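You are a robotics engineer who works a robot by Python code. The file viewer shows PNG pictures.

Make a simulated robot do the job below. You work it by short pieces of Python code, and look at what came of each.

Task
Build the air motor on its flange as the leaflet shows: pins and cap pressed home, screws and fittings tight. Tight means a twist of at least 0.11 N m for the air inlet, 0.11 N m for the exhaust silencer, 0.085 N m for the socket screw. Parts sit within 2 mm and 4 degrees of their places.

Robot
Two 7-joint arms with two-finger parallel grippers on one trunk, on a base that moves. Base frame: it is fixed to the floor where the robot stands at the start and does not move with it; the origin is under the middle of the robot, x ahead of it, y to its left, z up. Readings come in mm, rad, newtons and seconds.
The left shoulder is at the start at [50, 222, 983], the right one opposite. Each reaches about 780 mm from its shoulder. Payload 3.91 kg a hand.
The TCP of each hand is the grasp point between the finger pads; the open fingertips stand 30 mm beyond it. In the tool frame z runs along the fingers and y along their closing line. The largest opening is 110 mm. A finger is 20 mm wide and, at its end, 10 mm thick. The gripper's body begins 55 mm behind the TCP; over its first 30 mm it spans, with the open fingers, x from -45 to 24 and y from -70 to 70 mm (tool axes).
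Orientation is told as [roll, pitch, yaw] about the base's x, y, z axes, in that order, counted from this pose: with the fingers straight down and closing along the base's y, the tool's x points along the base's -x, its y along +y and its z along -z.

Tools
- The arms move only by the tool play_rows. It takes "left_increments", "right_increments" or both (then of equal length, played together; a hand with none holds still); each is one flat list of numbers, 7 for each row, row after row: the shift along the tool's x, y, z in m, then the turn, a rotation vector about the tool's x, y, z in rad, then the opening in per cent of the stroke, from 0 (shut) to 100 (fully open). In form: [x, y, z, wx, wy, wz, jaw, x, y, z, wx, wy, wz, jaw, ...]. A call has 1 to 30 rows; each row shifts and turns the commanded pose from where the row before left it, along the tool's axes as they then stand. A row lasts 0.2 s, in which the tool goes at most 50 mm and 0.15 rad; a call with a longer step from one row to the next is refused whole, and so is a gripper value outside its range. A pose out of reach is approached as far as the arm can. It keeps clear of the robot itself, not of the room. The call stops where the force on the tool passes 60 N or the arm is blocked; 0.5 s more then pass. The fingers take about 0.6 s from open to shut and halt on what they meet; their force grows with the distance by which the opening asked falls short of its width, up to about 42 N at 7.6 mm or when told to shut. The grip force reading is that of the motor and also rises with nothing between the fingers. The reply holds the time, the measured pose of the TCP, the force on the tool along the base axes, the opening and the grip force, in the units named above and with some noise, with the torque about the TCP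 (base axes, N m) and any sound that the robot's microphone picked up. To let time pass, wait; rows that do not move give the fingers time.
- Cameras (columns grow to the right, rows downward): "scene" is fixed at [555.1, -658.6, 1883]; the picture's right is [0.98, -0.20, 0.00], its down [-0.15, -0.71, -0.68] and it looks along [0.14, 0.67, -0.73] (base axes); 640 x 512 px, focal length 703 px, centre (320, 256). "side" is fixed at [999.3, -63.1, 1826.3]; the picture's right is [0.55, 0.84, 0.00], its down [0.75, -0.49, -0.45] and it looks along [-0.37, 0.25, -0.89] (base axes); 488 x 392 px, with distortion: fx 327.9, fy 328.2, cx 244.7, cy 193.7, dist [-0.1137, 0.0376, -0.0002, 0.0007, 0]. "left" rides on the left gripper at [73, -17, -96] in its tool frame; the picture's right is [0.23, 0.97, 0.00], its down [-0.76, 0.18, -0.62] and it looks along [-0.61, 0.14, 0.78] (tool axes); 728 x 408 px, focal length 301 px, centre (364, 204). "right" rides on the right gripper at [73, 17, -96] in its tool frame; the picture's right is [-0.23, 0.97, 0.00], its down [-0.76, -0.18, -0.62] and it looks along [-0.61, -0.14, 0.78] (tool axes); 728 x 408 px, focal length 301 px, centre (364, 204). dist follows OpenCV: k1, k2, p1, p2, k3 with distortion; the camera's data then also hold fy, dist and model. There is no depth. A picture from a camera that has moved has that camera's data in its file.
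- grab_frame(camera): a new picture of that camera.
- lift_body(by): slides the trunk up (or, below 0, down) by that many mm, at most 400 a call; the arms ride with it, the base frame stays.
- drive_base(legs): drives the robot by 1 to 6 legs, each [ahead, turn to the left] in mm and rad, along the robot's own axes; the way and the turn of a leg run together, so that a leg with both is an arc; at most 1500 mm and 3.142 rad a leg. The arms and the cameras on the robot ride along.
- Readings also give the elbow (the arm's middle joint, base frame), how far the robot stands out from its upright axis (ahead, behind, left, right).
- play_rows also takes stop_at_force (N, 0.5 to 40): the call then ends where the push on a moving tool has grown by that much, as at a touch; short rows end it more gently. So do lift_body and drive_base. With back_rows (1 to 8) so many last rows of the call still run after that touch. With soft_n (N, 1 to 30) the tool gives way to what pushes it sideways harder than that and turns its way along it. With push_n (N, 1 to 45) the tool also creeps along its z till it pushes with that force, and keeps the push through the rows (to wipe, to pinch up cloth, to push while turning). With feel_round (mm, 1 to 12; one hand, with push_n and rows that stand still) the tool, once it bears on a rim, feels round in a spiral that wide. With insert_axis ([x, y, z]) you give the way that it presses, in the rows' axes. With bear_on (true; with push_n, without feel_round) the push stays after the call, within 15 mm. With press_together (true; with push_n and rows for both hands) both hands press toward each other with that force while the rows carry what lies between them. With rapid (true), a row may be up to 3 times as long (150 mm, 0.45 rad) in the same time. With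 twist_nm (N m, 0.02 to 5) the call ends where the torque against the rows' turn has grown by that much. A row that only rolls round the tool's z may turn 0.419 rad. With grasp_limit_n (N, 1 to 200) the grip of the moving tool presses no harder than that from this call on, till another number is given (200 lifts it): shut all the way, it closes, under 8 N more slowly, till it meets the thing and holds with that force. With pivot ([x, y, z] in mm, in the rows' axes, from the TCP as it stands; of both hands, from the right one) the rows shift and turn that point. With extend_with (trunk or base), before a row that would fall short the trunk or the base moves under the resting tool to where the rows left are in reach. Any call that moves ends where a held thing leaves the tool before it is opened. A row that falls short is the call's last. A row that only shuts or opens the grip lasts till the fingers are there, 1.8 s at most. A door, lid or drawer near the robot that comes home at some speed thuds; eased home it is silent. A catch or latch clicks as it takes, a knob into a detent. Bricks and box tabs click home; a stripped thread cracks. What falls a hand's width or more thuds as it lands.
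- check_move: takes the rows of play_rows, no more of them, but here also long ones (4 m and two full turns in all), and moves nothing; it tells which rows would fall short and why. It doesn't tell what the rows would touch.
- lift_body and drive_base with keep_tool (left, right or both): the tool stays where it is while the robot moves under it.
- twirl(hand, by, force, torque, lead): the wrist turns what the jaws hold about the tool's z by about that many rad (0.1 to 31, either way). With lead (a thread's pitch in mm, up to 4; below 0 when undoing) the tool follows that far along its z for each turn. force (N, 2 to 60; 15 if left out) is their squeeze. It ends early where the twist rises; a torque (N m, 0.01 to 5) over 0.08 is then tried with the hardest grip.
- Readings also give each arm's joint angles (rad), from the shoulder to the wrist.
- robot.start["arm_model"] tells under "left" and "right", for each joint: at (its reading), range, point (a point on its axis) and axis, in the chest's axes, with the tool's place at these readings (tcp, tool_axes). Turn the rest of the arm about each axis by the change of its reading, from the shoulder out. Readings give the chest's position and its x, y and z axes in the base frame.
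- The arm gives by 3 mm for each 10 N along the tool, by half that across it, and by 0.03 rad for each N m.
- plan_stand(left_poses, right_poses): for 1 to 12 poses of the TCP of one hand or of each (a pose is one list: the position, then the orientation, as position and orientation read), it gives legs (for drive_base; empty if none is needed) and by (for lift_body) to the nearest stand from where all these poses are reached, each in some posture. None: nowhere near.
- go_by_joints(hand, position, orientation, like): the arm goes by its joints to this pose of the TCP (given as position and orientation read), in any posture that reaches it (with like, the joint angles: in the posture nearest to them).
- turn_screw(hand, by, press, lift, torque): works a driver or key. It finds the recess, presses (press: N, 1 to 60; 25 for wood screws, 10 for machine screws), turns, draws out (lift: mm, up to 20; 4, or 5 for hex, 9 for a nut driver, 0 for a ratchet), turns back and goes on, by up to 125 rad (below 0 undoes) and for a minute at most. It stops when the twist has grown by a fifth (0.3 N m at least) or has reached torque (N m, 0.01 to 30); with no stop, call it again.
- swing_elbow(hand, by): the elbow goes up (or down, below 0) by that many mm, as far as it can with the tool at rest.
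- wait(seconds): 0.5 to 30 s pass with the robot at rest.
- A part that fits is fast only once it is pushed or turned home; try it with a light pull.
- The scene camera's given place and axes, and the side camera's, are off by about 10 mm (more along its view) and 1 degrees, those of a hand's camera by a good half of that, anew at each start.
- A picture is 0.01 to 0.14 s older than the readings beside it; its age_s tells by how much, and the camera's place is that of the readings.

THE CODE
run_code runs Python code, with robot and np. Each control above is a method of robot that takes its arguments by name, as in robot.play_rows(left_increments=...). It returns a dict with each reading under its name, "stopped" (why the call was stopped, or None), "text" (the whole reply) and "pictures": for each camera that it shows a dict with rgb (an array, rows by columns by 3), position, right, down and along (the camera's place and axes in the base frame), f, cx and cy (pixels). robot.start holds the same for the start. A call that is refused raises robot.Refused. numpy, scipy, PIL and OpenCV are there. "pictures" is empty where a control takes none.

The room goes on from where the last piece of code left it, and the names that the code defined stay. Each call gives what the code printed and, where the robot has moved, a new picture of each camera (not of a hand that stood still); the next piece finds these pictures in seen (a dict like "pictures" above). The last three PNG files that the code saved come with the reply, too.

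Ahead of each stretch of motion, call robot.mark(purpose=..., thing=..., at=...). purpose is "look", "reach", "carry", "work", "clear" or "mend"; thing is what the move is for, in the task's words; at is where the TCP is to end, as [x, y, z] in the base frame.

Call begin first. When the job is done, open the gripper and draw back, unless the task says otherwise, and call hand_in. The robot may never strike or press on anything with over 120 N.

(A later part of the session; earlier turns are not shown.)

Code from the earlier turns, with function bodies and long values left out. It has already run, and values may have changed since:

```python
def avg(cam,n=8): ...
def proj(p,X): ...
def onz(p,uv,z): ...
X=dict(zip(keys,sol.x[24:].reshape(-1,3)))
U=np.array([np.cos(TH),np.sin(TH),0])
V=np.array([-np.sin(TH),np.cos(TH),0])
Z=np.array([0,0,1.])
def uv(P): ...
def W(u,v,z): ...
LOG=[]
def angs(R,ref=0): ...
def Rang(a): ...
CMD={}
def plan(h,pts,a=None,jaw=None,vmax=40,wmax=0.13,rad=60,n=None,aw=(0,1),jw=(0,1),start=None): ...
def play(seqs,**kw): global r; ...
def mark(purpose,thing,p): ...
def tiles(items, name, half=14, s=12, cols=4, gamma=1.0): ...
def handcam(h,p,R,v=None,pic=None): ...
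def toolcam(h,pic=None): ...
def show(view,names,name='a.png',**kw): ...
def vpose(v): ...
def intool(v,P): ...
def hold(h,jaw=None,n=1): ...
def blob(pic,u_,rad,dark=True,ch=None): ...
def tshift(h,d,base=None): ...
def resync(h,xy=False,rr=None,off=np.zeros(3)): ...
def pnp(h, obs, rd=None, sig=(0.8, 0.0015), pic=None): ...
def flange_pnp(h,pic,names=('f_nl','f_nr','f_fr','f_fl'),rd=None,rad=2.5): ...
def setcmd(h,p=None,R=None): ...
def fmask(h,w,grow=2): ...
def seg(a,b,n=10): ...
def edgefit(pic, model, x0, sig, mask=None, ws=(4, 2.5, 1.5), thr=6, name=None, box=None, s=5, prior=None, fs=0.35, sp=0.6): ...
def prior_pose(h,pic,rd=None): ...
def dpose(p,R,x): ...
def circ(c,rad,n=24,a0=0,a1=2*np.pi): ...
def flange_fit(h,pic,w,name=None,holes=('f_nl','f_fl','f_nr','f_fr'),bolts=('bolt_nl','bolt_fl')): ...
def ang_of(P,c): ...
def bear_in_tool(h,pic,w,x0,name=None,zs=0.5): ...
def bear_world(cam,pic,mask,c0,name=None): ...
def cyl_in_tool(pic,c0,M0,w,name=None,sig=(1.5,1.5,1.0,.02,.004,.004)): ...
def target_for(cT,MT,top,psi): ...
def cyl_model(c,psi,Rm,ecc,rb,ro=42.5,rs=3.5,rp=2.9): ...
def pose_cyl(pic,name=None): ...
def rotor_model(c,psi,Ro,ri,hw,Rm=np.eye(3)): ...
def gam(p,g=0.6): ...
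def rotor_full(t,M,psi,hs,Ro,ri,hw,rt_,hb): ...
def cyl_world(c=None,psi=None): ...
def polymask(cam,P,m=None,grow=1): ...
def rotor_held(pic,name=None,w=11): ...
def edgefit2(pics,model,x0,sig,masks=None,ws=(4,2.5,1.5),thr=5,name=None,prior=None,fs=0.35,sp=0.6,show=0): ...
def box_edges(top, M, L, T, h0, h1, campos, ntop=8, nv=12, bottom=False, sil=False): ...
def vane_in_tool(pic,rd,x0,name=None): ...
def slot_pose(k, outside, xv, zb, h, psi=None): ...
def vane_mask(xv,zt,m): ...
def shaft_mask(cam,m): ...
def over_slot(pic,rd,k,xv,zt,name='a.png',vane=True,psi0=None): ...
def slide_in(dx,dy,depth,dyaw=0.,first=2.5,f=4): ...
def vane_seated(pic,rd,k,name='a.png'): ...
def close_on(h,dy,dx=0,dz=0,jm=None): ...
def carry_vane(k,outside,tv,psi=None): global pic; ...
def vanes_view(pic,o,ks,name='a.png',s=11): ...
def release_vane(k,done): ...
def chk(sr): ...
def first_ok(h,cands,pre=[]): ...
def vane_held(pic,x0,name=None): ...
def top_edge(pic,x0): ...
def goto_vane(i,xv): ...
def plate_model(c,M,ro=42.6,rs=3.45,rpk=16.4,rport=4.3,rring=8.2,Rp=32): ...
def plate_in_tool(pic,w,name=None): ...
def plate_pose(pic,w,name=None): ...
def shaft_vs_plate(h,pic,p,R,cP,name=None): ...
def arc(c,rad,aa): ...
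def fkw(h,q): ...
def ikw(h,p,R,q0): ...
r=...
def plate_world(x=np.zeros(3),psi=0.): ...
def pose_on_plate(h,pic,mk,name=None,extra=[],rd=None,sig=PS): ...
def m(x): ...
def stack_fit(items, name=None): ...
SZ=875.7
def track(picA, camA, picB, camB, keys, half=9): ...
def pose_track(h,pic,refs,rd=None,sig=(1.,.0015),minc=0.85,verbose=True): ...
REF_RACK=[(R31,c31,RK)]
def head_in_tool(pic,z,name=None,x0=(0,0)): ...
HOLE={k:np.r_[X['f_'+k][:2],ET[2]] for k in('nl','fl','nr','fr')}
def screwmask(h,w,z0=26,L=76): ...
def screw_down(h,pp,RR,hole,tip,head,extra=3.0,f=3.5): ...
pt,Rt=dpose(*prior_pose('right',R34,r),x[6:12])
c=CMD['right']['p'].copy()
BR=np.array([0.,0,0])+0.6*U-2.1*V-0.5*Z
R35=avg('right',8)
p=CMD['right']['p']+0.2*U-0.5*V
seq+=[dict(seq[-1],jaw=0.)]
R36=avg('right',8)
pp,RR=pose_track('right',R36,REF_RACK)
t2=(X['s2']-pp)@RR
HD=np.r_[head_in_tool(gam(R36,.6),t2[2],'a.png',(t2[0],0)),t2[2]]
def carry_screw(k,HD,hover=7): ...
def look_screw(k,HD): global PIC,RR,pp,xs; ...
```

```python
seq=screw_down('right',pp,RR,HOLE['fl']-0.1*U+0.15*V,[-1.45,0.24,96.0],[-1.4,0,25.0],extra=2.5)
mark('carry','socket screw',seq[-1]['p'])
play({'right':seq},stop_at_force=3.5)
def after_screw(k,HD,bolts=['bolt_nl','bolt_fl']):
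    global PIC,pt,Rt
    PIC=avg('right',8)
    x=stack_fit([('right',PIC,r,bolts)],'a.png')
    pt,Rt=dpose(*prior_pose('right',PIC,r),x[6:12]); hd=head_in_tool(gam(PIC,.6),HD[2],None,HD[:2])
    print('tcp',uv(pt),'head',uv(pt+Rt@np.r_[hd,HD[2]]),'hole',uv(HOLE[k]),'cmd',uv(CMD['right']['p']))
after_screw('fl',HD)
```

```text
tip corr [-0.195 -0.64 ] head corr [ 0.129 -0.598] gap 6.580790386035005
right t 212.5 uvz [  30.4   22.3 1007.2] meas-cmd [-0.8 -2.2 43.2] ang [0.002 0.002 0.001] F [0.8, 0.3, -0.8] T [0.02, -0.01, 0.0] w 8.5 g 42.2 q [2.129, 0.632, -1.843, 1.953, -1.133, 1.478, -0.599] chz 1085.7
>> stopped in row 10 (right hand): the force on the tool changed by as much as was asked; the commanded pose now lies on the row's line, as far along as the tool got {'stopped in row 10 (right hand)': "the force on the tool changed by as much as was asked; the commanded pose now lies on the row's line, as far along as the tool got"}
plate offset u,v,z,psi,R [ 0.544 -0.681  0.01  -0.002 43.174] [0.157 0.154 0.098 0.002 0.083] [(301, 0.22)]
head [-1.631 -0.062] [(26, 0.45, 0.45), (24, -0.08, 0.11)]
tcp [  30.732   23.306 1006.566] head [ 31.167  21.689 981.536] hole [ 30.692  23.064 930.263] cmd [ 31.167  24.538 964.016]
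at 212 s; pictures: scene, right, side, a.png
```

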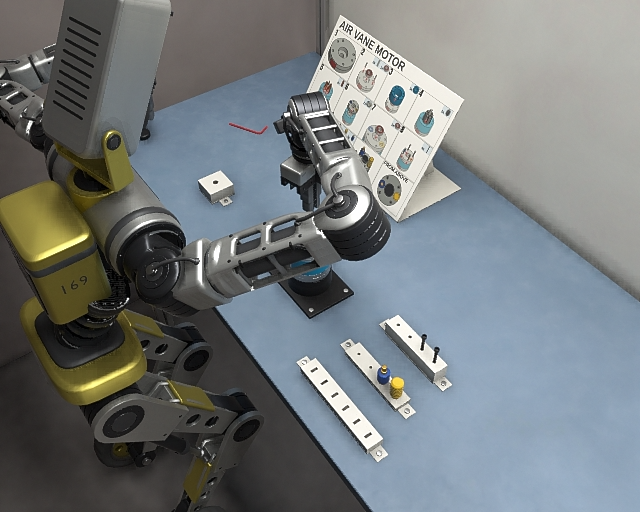

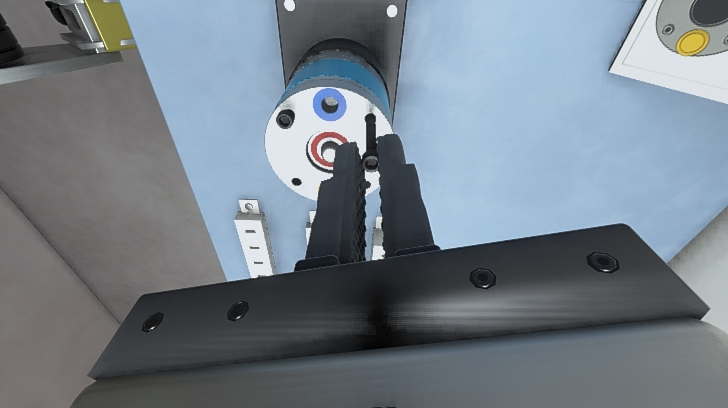

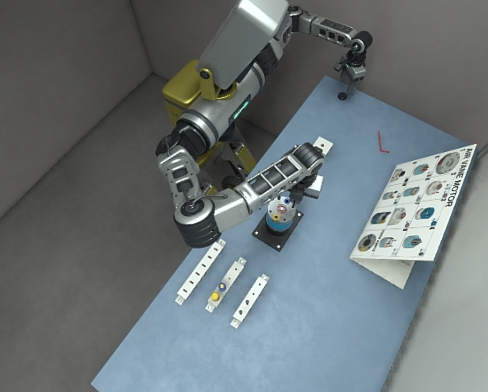

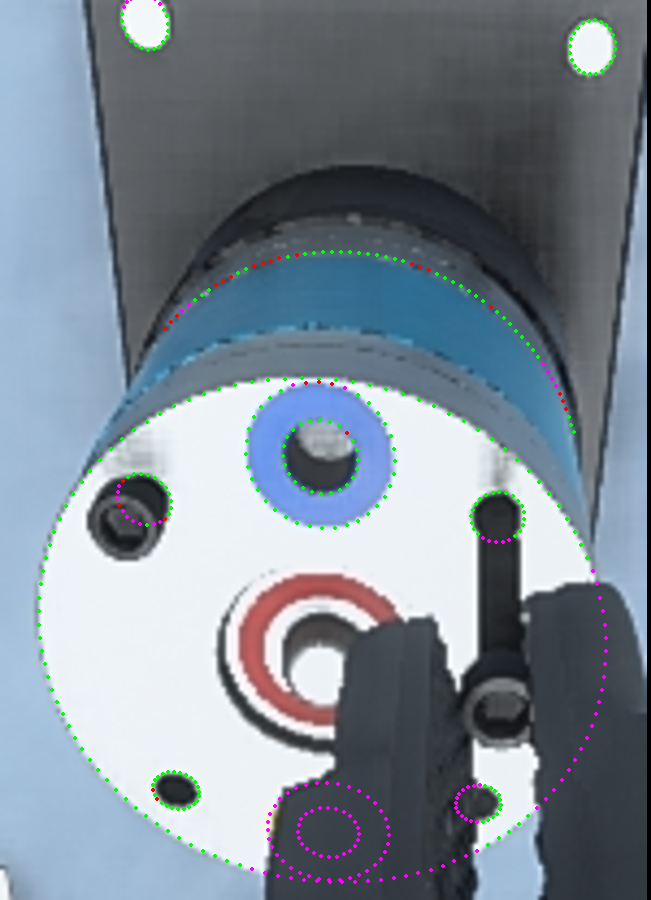

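```python
CMD['right']['p']=np.r_[seq[9]['p'][:2],1007.0]
c=dict(CMD['right']); d=-0.45*U+1.25*V
seq=[dict(c,p=c['p']+d*0.6+Z*0.5),dict(c,p=c['p']+d+Z*0.3)]
for s_ in [21,22.5,25,29,34,39,44,49,53.5,56.5,58.5,60,61.3,62.5]:
    seq.append(dict(c,p=c['p']+d-Z*(s_-19.8)))
mark('carry','socket screw',seq[-1]['p'])
play({'right':seq},stop_at_force=3.5)
after_screw('fl',HD)
```

```text
right t 216.3 uvz [ 31.2  24.4 966.6] meas-cmd [ 0.7 -1.4  2.3] ang [0.002 0.002 0.001] F [0.6, -0.3, 1.1] T [0.01, -0.03, -0.02] w 8.5 g 42.6 q [2.054, 0.632, -1.885, 1.998, -1.225, 1.403, -0.56] chz 1085.6
>> stopped in row 16 (right hand): the force on the tool changed by as much as was asked; the commanded pose now lies on the row's line, as far along as the tool got {'stopped in row 16 (right hand)': "the force on the tool changed by as much as was asked; the commanded pose now lies on the row's line, as far along as the tool got"}
plate offset u,v,z,psi,R [ 0.176 -0.155  0.002  0.006 43.039] [0.152 0.16  0.098 0.002 0.081] [(288, 0.22)]
head [-2.004  0.102] [(29, 0.29, 0.29), (23, -0.33, 0.34)]
tcp [ 30.075  25.017 965.843] head [ 30.765  23.073 940.814] hole [ 30.692  23.064 930.263] cmd [ 30.523  25.763 964.3  ]
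at 216 s; pictures: scene, right, side, a.png
```

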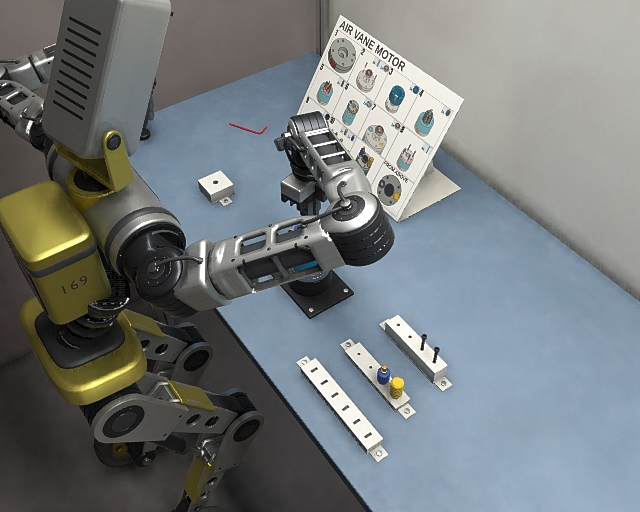

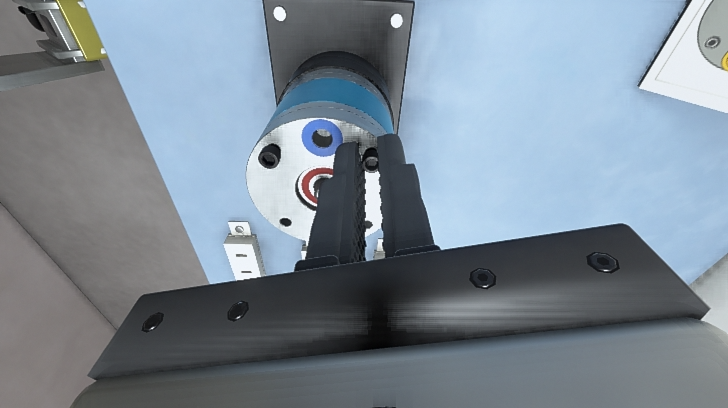

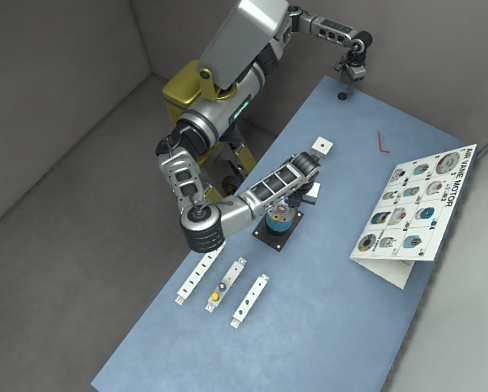

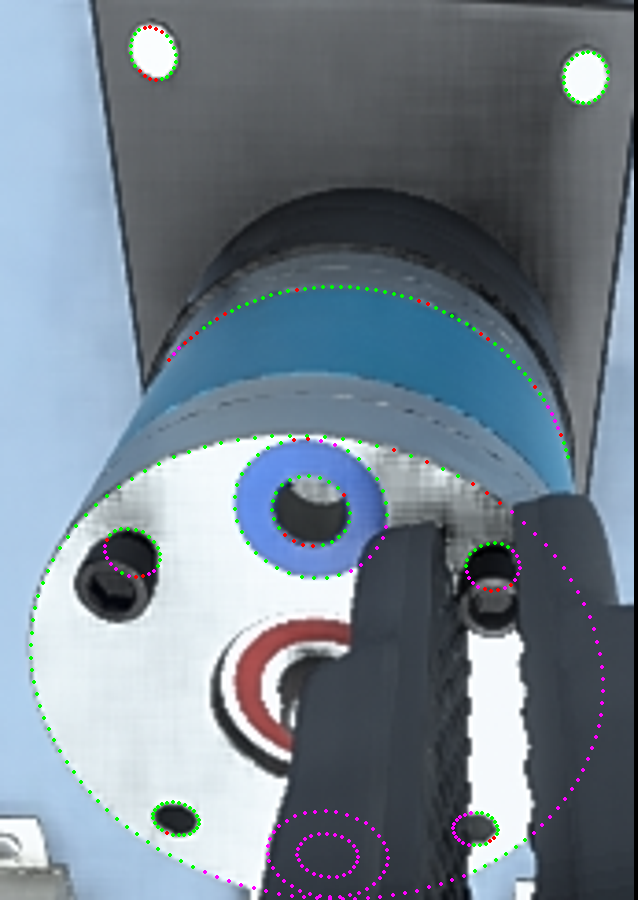

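```python
def fetch_screw(k,zc):
    global pp,RR,PIC,t2
    CMD['right']['p'][2]=zc
    c=CMD['right']['p'].copy()
    mark('clear','socket screw',c+Z*25)
    play({'right':hold('right',20,1)})
    p=X[k].copy(); p[2]=SZ+30+4.5; p=p-(-0.3*U-1.2*V)
    seq=plan('right',[c+Z*32, np.r_[(c+(p-c)*0.72)[:2],985], np.r_[p[:2],945], p],jaw=20,rad=30)
    seq+=[seq[-1]]*1
    seq=first_ok('right',[('a',seq)])
    mark('reach','socket screw',p-Z*10)
    play({'right':seq})
    PIC=avg('right',8)
    pp,RR=pose_track('right',PIC,REF_RACK); t2=(X[k]-pp)@RR; print(uv(pp),angs(RR,-1.3),t2,'cmd',uv(CMD['right']['p']))
    return head_in_tool(gam(PIC,.6),t2[2],'a.png',t2[:2])
p35,R35_=pose_track('right',R35,REF_RACK,rd=LOG[-5],verbose=False); print(uv(p35))
c35=handcam('right',p35,R35_)
REF_RACK.append((R35,c35,{'sh1':onz(c35,(376,61),834.8),'vs4':onz(c35,(117,155),820),'vs5':onz(c35,(136,190),820),'pbR':onz(c35,(263,213),804.8),'srR':onz(c35,(384.5,227),834.8)}))
fetch_screw('s3',966.3)
```

```text
[  63.53  -244.129  908.036]
right t 216.9 uvz [ 31.2  24.4 966.5] meas-cmd [ 0.7 -1.4  0.2] ang [0.002 0.002 0.001] F [-0.7, 0.8, 0.5] T [0.0, -0.05, 0.02] w 22.5 g 0.2 q [2.054, 0.632, -1.885, 1.998, -1.225, 1.403, -0.56] chz 1085.7
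>> None {'left_mean force': [0.2, 0.18, -0.22], 'right_mean force': [-0.15, -0.2, -0.04]}
path a 15
right t 220.2 uvz [  64.1 -279.6  909. ] meas-cmd [-0.9 -2.  -1.2] ang [0.002 0.002 0.001] F [-0.8, -0.8, 1.1] T [0.01, 0.02, 0.01] w 22.5 g 0.0 q [1.951, 1.335, -1.981, 1.737, -1.494, 1.515, -1.456] chz 1089.7
track [-0.162  0.324  0.282  0.003  0.002 -0.003] [('ph2', 0.98, [-0.2, 0.5]), ('vs3', 0.97, [-0.4, -0.8]), ('blu', 0.9, [-0.0, 0.4]), ('yel', 0.95, [0.6, 0.3]), ('vs4', 0.98, [0.0, -0.2]), ('vs5', 0.98, [0.3, -0.2]), ('srR', 0.98, [-0.2, -0.2])]
[  64.933 -278.929  909.122] [-1.301 -0.001  0.002] [ 0.176 -0.256 33.439] cmd [  64.988 -277.584  910.2  ]
head [1.548 0.128] [(24, -0.13, 0.35), (17, 0.27, 0.33)]
at 220 s; pictures: scene, right, side, a.png
```

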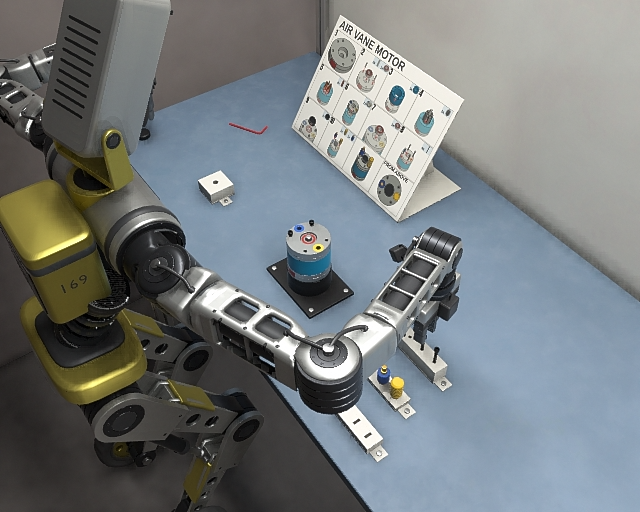

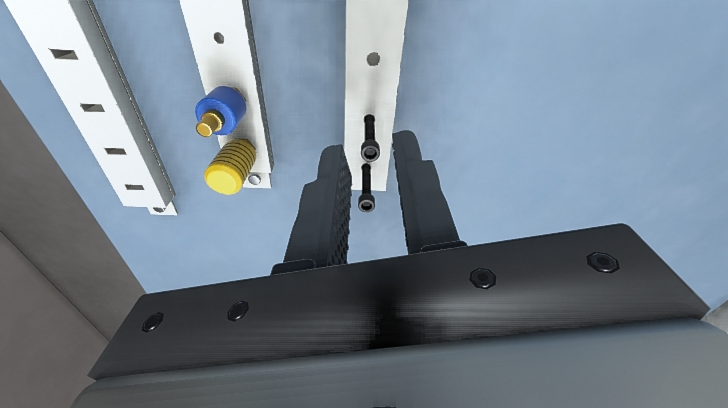

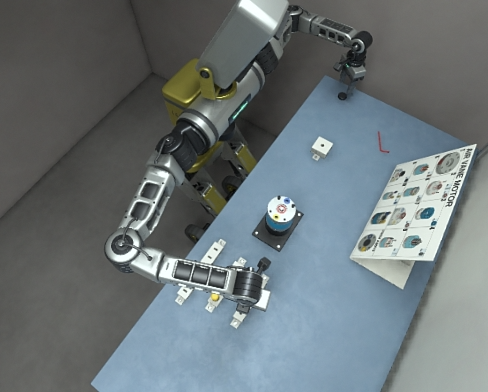

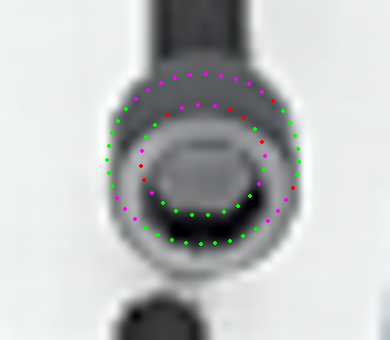

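```python
def grab_screw(k,d,z=900.3):
    global pp,RR,PIC,t2
    p=CMD['right']['p']+d; p[2]=z
    seq=plan('right',[p],jaw=16,n=3)
    seq+=[dict(seq[-1],jaw=0.)]
    mark('reach','socket screw',p)
    play({'right':seq})
    PIC=avg('right',8)
    pp,RR=pose_track('right',PIC,REF_RACK); t2=(X[k]-pp)@RR; print(uv(pp),angs(RR,-1.3),t2)
    return np.r_[head_in_tool(gam(PIC,.6),t2[2],'a.png',(t2[0]-0.5,0)),t2[2]]
R37=PIC; c37=handcam('right',pp,RR)
HD=grab_screw('s3',-0.3*U)
```

```text
right t 221.6 uvz [  64.6 -279.9  899.3] meas-cmd [-0.1 -2.3 -1. ] ang [0.002 0.002 0.001] F [0.5, -0.2, 1.5] T [0.0, 0.01, 0.02] w 8.6 g 42.1 q [1.93, 1.333, -1.988, 1.737, -1.503, 1.489, -1.456] chz 1089.7
track [-0.638  0.768  0.696  0.002  0.001 -0.004] [('ph2', 0.97, [-0.5, 0.6]), ('vs3', 0.97, [-0.0, -0.5]), ('blu', 0.9, [-0.0, 0.2]), ('yel', 0.94, [0.7, 0.1]), ('vs4', 0.99, [-0.1, -0.3]), ('vs5', 0.99, [0.1, -0.2])]
[  65.194 -278.906  900.202] [-1.302  0.001  0.002] [ 0.271 -0.509 24.518]
head [-0.756  0.088] [(29, 0.24, 0.25), (23, -0.1, 0.31)]
at 222 s; pictures: scene, right, side, a.png
```

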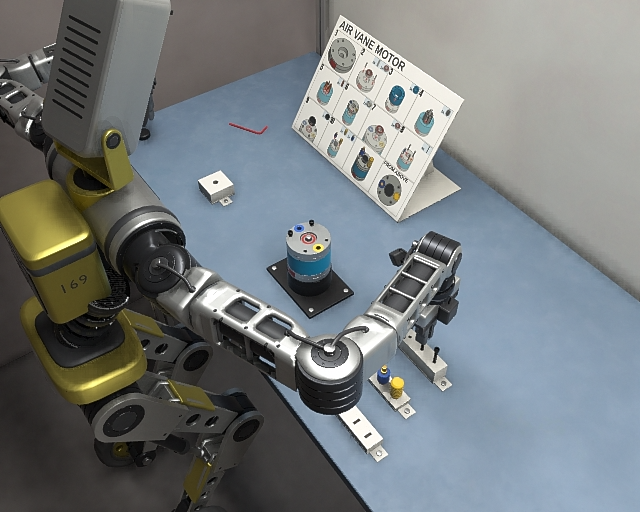

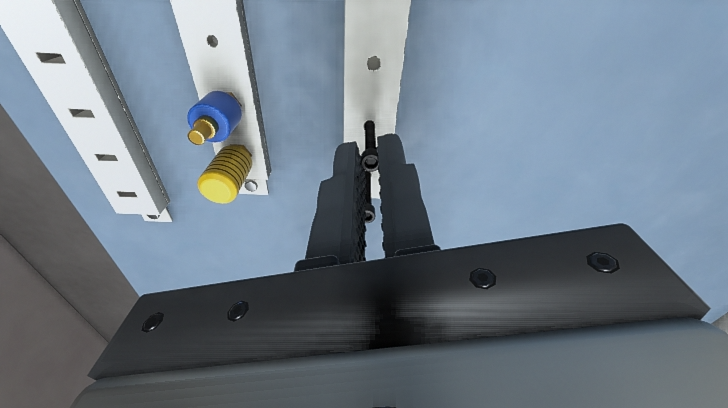

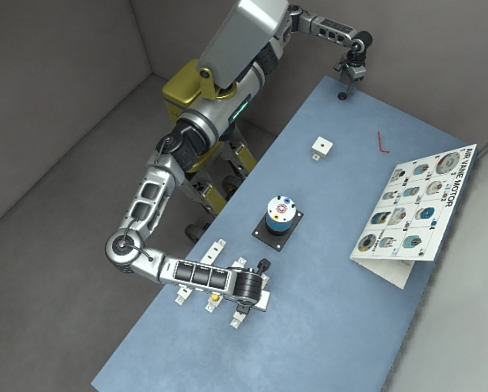

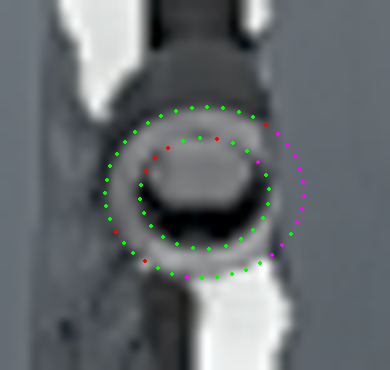

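```python
PLACED={'nl':941,'fl':941}
_sm=screwmask
def screwmask(h,w,z0=26,L=76):
    m=_sm(h,w,z0,L); cam=handcam(h,*prior_pose(h,PIC))
    for k,z in PLACED.items(): m=polymask(cam,np.vstack([circ(np.r_[HOLE[k][:2],zz],5.5,12)[0] for zz in(930,z)]),m,1)
    return m
carry_screw('nr',HD); look_screw('nr',HD)
```

```text
path a 18
right t 225.3 uvz [ -18.4  -26.4 1034.1] meas-cmd [-0.1 -1.6  1.3] ang [0.002 0.002 0.001] F [0.5, -0.2, 0.1] T [-0.01, 0.04, -0.01] w 8.6 g 41.6 q [2.253, 0.846, -1.824, 2.145, -1.056, 1.566, -0.599] chz 1085.4
>> None {'left_mean force': [0.28, 0.56, 0.06], 'right_mean force': [-0.19, -0.13, -0.06]}
pose [-0.393  0.335 -0.295  0.     0.    -0.     0.006] [(252, 0.24)]
[ -18.33   -25.552 1033.075] [-1.297  0.002  0.002] hole in tool [ -0.046  -0.829 102.811] px [[368.28  102.293]]
shank y head, y tip, r [-0.004 -0.46   2.816] [(30, 0.01, 0.11), (30, 0.01, 0.01)]
tip px [369.025 106.82 ] end row 102.81624267459334
head [-0.785  0.024] [(30, 0.2, 0.2), (23, -0.0, 0.2)]
[-0.785  0.024]
at 225 s; pictures: scene, right, side, a.png, b.png
```

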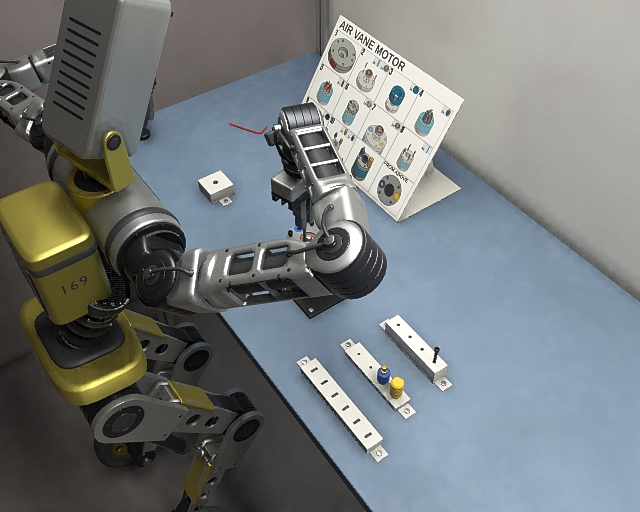

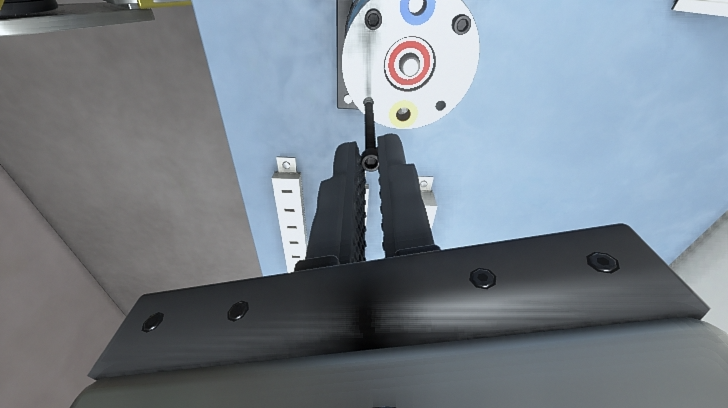

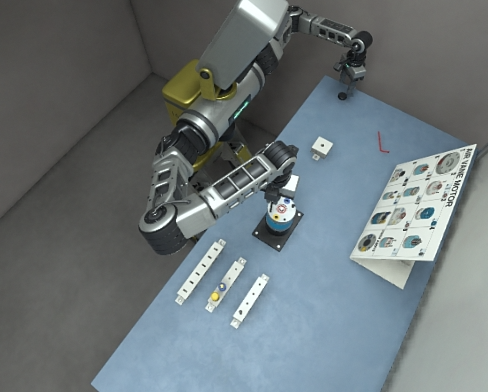

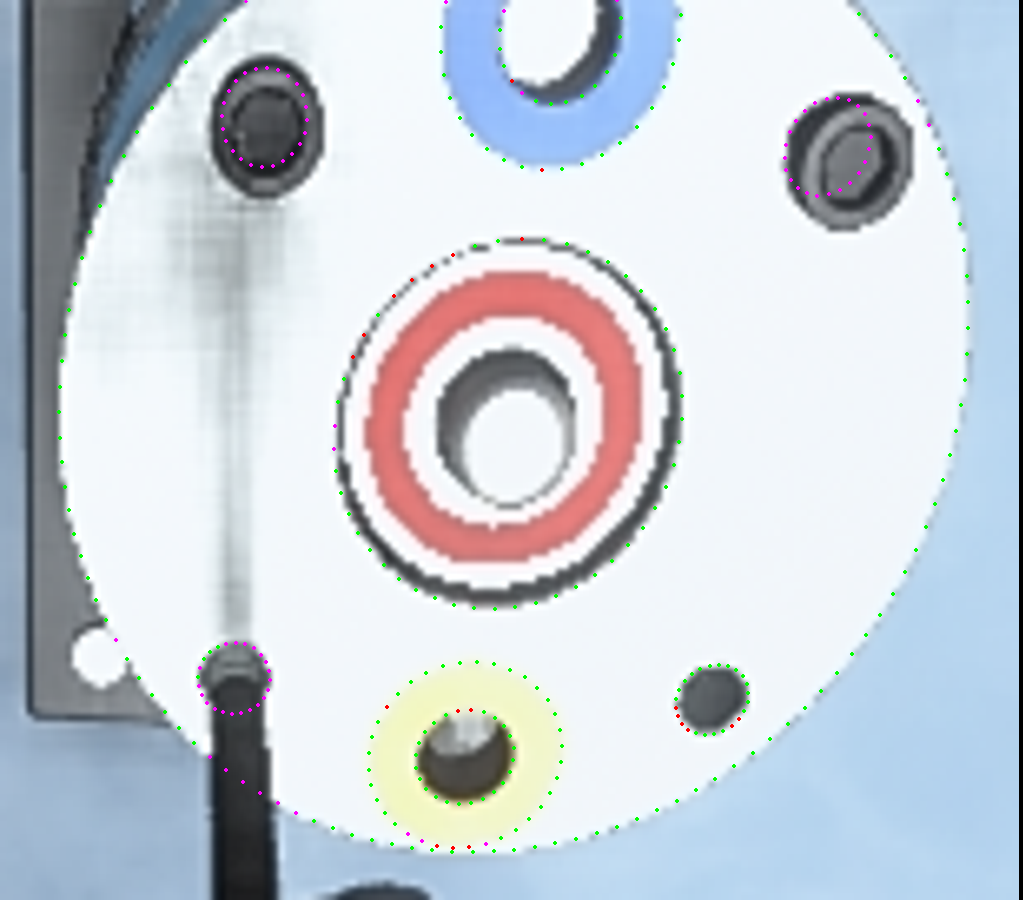

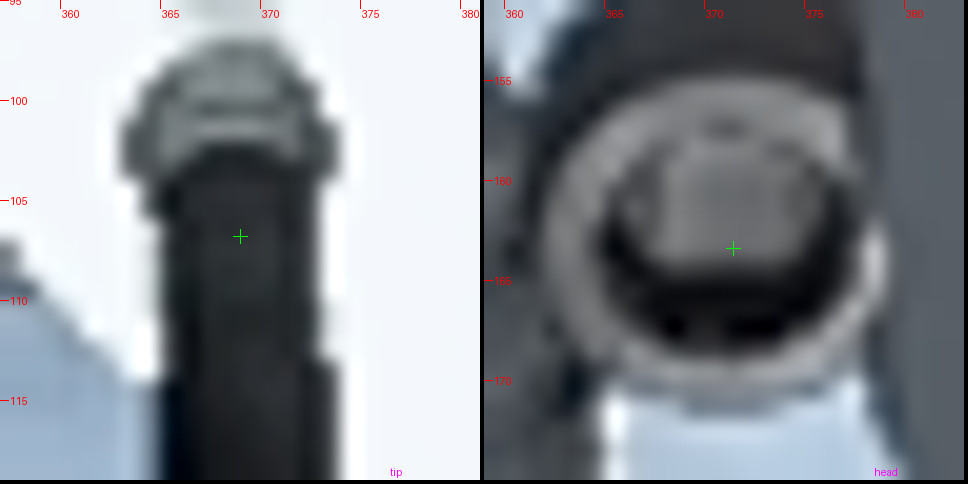

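```python
seq=screw_down('right',pp,RR,HOLE['nr']+0.15*U+0.2*V,[0.1,-0.46,95.5],[-0.4,0,24.5],extra=2.5)
mark('carry','socket screw',seq[-1]['p'])
play({'right':seq},stop_at_force=3.5)
after_screw('nr',HD,['bolt_nr'])
```

```text
tip corr [-0.149 -0.054] head corr [-0.568  0.168] gap 7.310905759231559
right t 230.3 uvz [-19.8 -26.4 966.3] meas-cmd [-0.9 -1.8  3.5] ang [0.002 0.002 0.001] F [0.6, 0.0, 0.2] T [0.03, -0.01, 0.02] w 8.6 g 41.9 q [2.114, 0.864, -1.899, 2.241, -1.243, 1.436, -0.539] chz 1085.4
>> stopped in row 22 (right hand): the force on the tool changed by as much as was asked; the commanded pose now lies on the row's line, as far along as the tool got {'stopped in row 22 (right hand)': "the force on the tool changed by as much as was asked; the commanded pose now lies on the row's line, as far along as the tool got"}
plate offset u,v,z,psi,R [ 0.334 -1.461  0.015  0.006 43.177] [0.23  0.307 0.099 0.002 0.098] [(250, 0.2)]
head [-0.575  0.025] [(29, 0.16, 0.23), (24, -0.03, 0.14)]
tcp [-18.979 -27.118 964.9  ] head [-18.732 -27.727 940.384] hole [-18.884 -26.015 930.263] cmd [-18.874 -24.607 962.77 ]
at 230 s; pictures: scene, right, side, a.png
```

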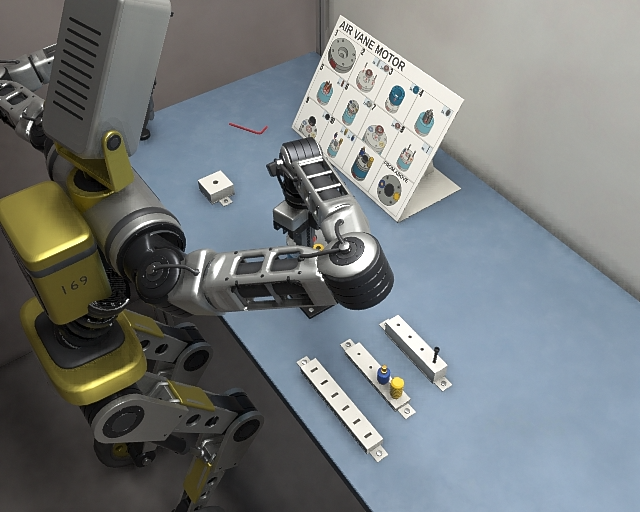

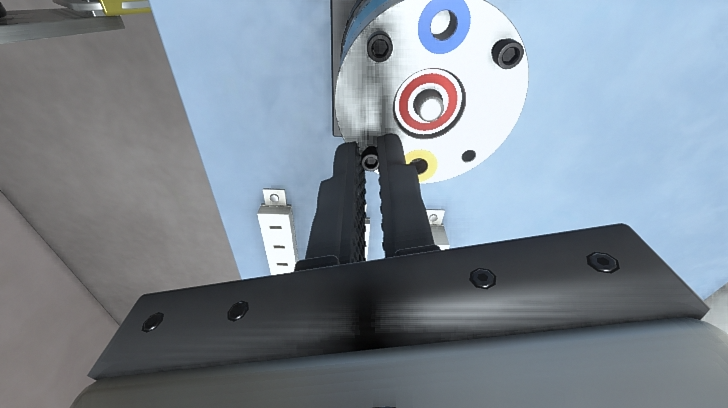

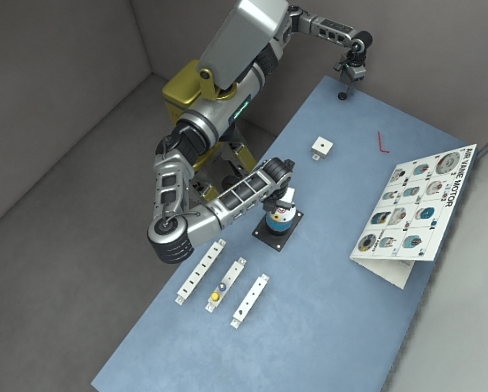

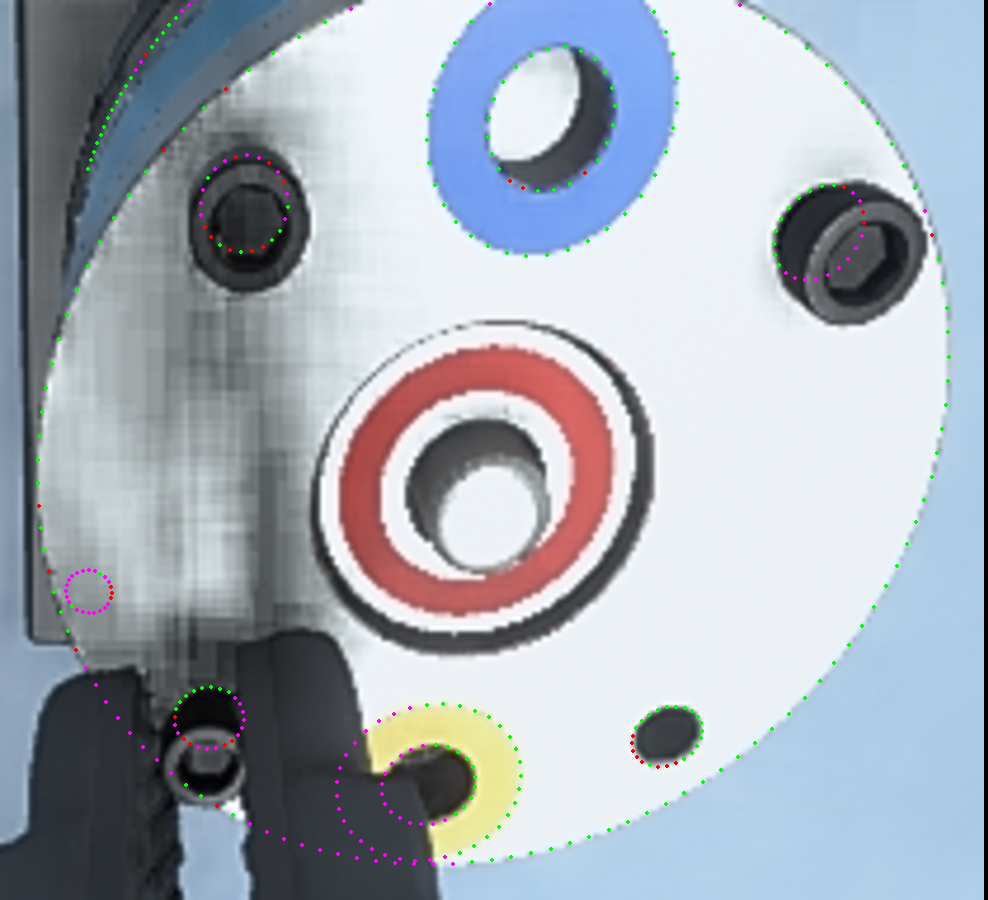

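```python
PLACED['nr']=941
REF_RACK.append((R37,c37,{'sh2':onz(c37,(373.5,59),834.8),'pbR2':onz(c37,(254.5,180),804.8),'srR2':onz(c37,(386.5,190.5),834.8),'srR3':onz(c37,(352,190.5),834.8),'vs6':onz(c37,(135,187),820),'vs5b':onz(c37,(115,151),820)}))
fetch_screw('s4',965.8)
def head_in_tool(pic,z,name=None,x0=(0,0)):
    TC=toolcam('right')
    def m(x): return TC,[circ([x[0],x[1],z],4.6,40),circ([x[0],x[1],z],3.1,24)]
    best=None
    for dx in(-1,0,1):
        x,sdv,info=edgefit(pic,m,[x0[0]+dx,x0[1]],[2,2],None,ws=(1.5,1.2,1)); sc_=sum(i[0] for i in info if i)-30*sum(i[2] for i in info if i)
        if best is None or sc_>best[0]: best=(sc_,x)
    x,sdv,info=edgefit(pic,m,best[1],[2,2],None,name=name,ws=(1,)); print('head',x,info); return x
head_in_tool(gam(PIC,.6),t2[2],'a.png',t2[:2])
```

```text
right t 230.8 uvz [-19.8 -26.5 966.2] meas-cmd [-0.9 -1.9  0.4] ang [0.002 0.002 0.001] F [-0.2, 0.0, 0.6] T [-0.04, 0.03, 0.04] w 22.6 g 0.1 q [2.114, 0.864, -1.899, 2.241, -1.243, 1.436, -0.539] chz 1085.4
>> None {'left_mean force': [0.36, 0.09, -0.15], 'right_mean force': [0.04, -0.46, -0.07]}
path a 14
right t 233.8 uvz [  64.4 -313.3  909.7] meas-cmd [-0.2 -1.9 -0.5] ang [0.002 0.002 0.001] F [-0.8, -1.1, -0.8] T [0.01, 0.0, -0.01] w 22.6 g 0.0 q [1.963, 1.365, -1.99, 1.651, -1.497, 1.529, -1.569] chz 1086.7
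track [-0.115  1.467 -0.111 -0.    -0.001 -0.002] [('vs4', 0.96, [0.0, -0.1]), ('vs5', 0.98, [0.1, -0.2]), ('pbR2', 0.87, [-0.0, 0.3]), ('vs6', 0.98, [-0.1, -0.1]), ('vs5b', 0.98, [-0.0, 0.1])]
[  64.912 -312.134  909.451] [-1.299  0.003  0.002] [-0.192 -0.823 33.767] cmd [  64.566 -311.404  910.2  ]
head [-0.448 -0.547] [(38, -0.09, 0.2), (22, 0.01, 0.31)]
head [-0.415 -0.513] [(37, -0.4, 0.4), (22, -0.01, 0.29)]
at 234 s; pictures: scene, right, side, a.png
```

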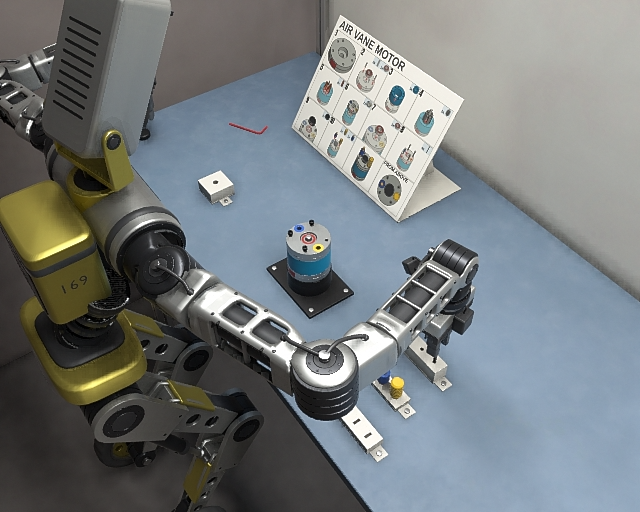

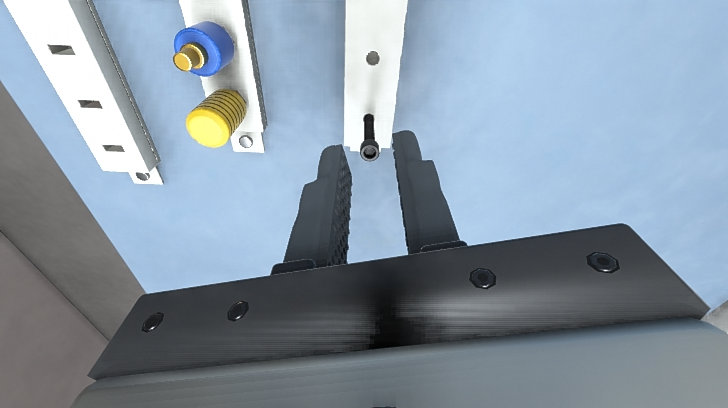

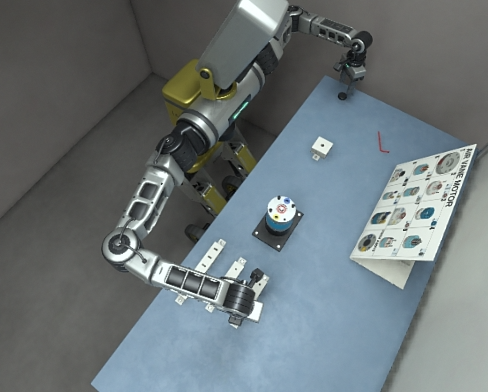

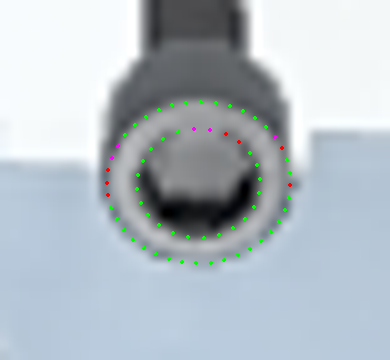

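```python
R38=PIC; c38=handcam('right',pp,RR); r38=r
HD=grab_screw('s4',-0.8*U-0.4*V,900.7)
R39=PIC; c39=handcam('right',pp,RR)
```

```text
right t 235.2 uvz [  64.  -313.8  900.8] meas-cmd [ 0.3 -2.   0.1] ang [0.002 0.002 0.001] F [0.0, 0.6, 1.2] T [-0.05, 0.0, -0.01] w 8.2 g 42.0 q [1.944, 1.368, -1.995, 1.656, -1.504, 1.504, -1.566] chz 1086.7
track [-0.711  0.994 -0.38  -0.    -0.001 -0.002] [('vs4', 0.96, [0.3, -0.1]), ('vs5', 0.97, [-0.0, -0.1]), ('pbR2', 0.87, [0.0, 0.2]), ('vs6', 0.99, [-0.1, -0.1]), ('vs5b', 0.98, [-0.3, 0.1])]
[  63.771 -311.833  900.471] [-1.3    0.003  0.002] [-0.791  0.221 24.792]
head [-0.916 -0.001] [(29, -0.01, 0.3), (22, -0.0, 0.21)]
at 235 s; pictures: scene, right, side, a.png
```

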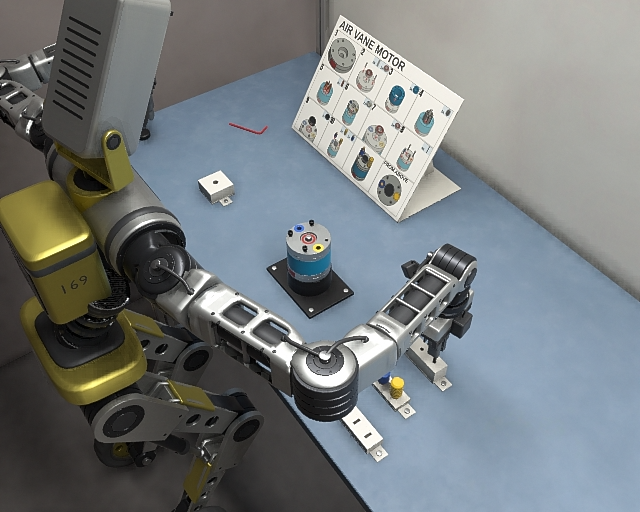

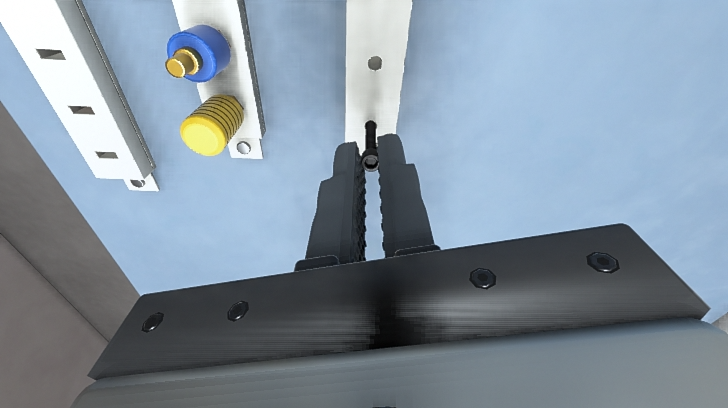

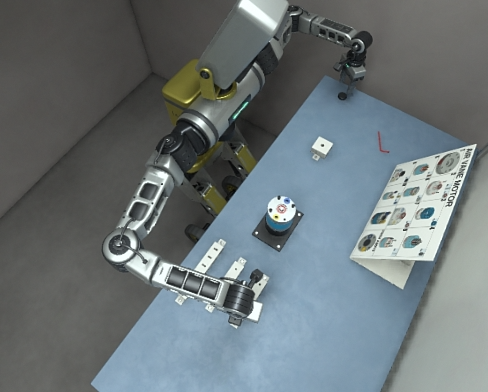

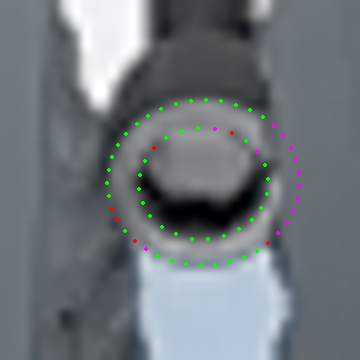

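```python
carry_screw('fr',HD); look_screw('fr',HD)
```

```text
path a 18
right t 238.9 uvz [  30.1  -25.9 1032.1] meas-cmd [-0.8 -1.1 -1. ] ang [0.002 0.002 0.001] F [0.2, -0.3, 0.0] T [0.01, 0.03, 0.02] w 8.2 g 41.9 q [2.18, 0.78, -1.829, 1.965, -1.114, 1.581, -0.707] chz 1086.9
>> None {'left_mean force': [0.0, -0.25, 0.04], 'right_mean force': [-0.17, -0.18, 0.03]}
pose [-0.407  0.161  0.116  0.     0.    -0.     0.006] [(213, 0.18)]
[  30.251  -25.155 1031.887] [-1.298  0.002  0.001] hole in tool [ -0.89   -0.221 101.625] px [[369.436 103.938]]
shank y head, y tip, r [-0.1    0.504  2.817] [(30, -0.05, 0.11), (30, 0.01, 0.09)]
tip px [370.495 106.574] end row 102.57168568390591
head [-0.92   0.003] [(31, 0.01, 0.21), (21, 0.0, 0.1)]
[-0.92   0.003]
at 239 s; pictures: scene, right, side, a.png, b.png
```

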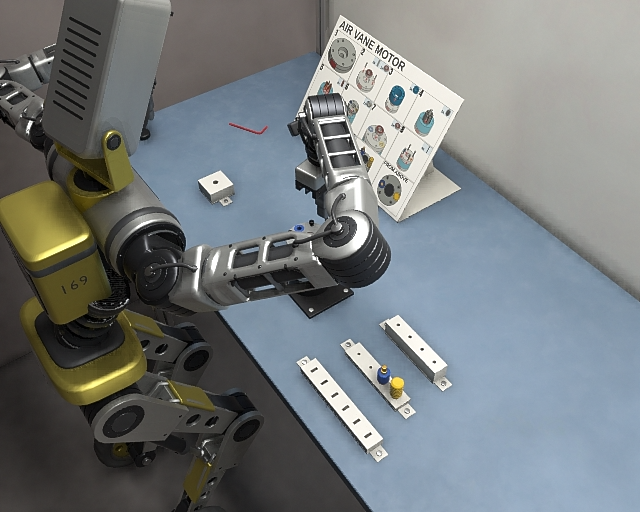

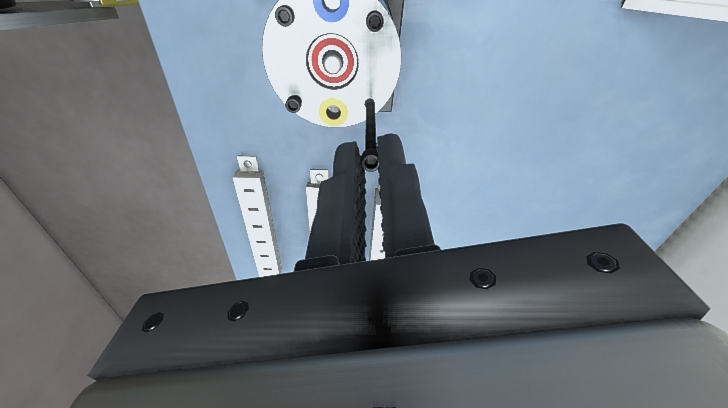

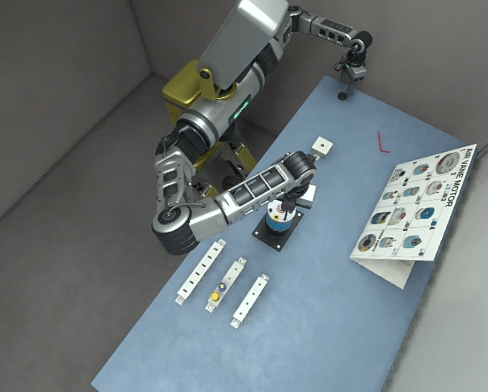

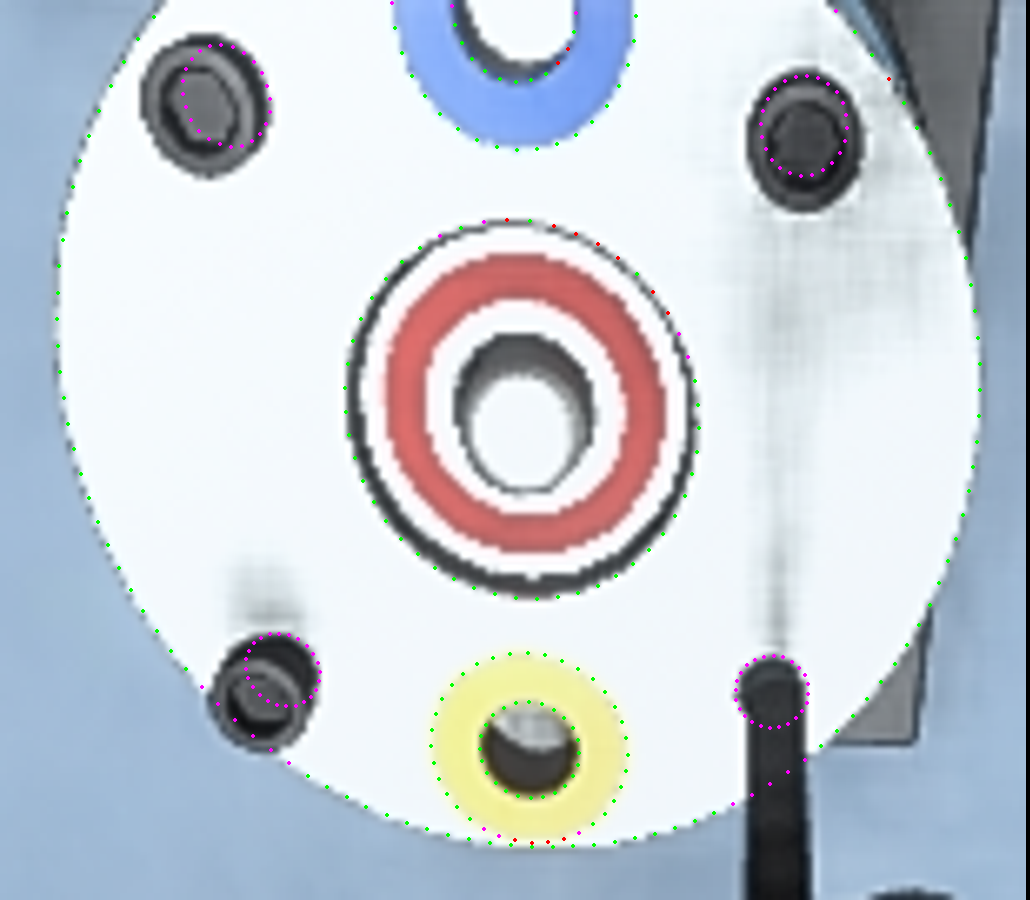

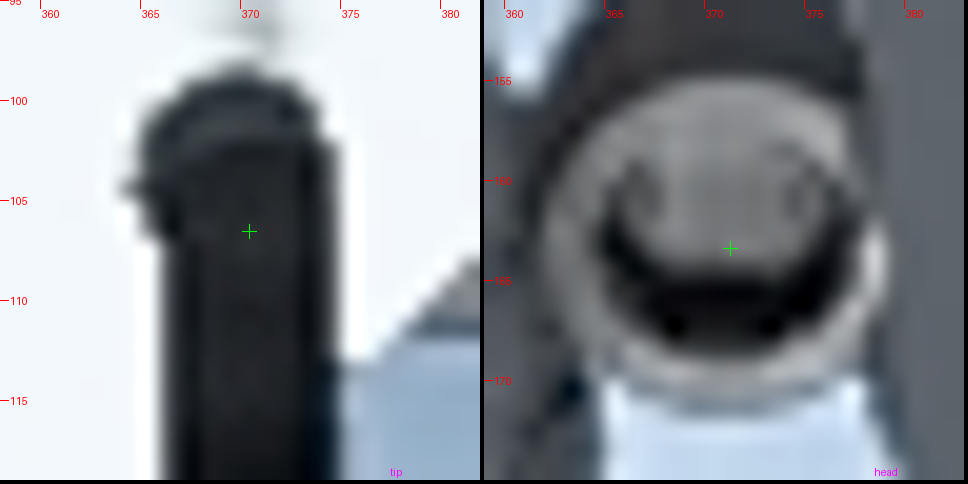

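```python
seq=screw_down('right',pp,RR,HOLE['fr']+0.0*U+0.45*V,[-0.15,0.5,95.8],[-0.7,0,24.8],extra=2.5)
mark('carry','socket screw',seq[-1]['p'])
play({'right':seq},stop_at_force=3.5)
def on_plate(name='a.png'):
    global PIC,pp,RR
    PIC=avg('right',8)
    m=fmask('right',r['right_width']); cam=handcam('right',*prior_pose('right',PIC))
    for k,z in PLACED.items(): m=polymask(cam,np.vstack([circ(np.r_[HOLE[k][:2],zz],5.5,12)[0] for zz in(930,z)]),m,1)
    pp,RR,dps=pose_on_plate('right',PIC,m,name); print('tcp',uv(pp),angs(RR,CMD['right']['a'][0]),'cmd',uv(CMD['right']['p']))
PLACED['fr']=941
on_plate(); print((HOLE['fr']-pp)@RR); head_in_tool(gam(PIC,.6),HD[2],'b.png',HD[:2])
```

```text
tip corr [-0.485 -0.466] head corr [-0.039  0.095] gap 5.824562854653323
right t 243.6 uvz [ 30.5 -27.1 965.9] meas-cmd [-0.4 -2.3  1.4] ang [ 0.002  0.001 -0.001] F [-0.5, -0.5, 0.2] T [-0.04, 0.02, -0.01] w 8.2 g 42.3 q [2.079, 0.798, -1.916, 2.046, -1.244, 1.443, -0.672] chz 1084.0
>> stopped in row 21 (right hand): the force on the tool changed by as much as was asked; the commanded pose now lies on the row's line, as far along as the tool got {'stopped in row 21 (right hand)': "the force on the tool changed by as much as was asked; the commanded pose now lies on the row's line, as far along as the tool got"}
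pose [-0.644  0.865  0.008  0.     0.    -0.     0.008] [(191, 0.2)]
tcp [ 30.194 -25.746 965.147] [-1.296  0.    -0.002] cmd [ 30.936 -24.733 964.531]
[-0.515  0.169 34.883]
head [-0.758  0.02 ] [(30, 0.0, 0.2), (23, -0.1, 0.1)]
at 244 s; pictures: scene, right, side, a.png, b.png
```

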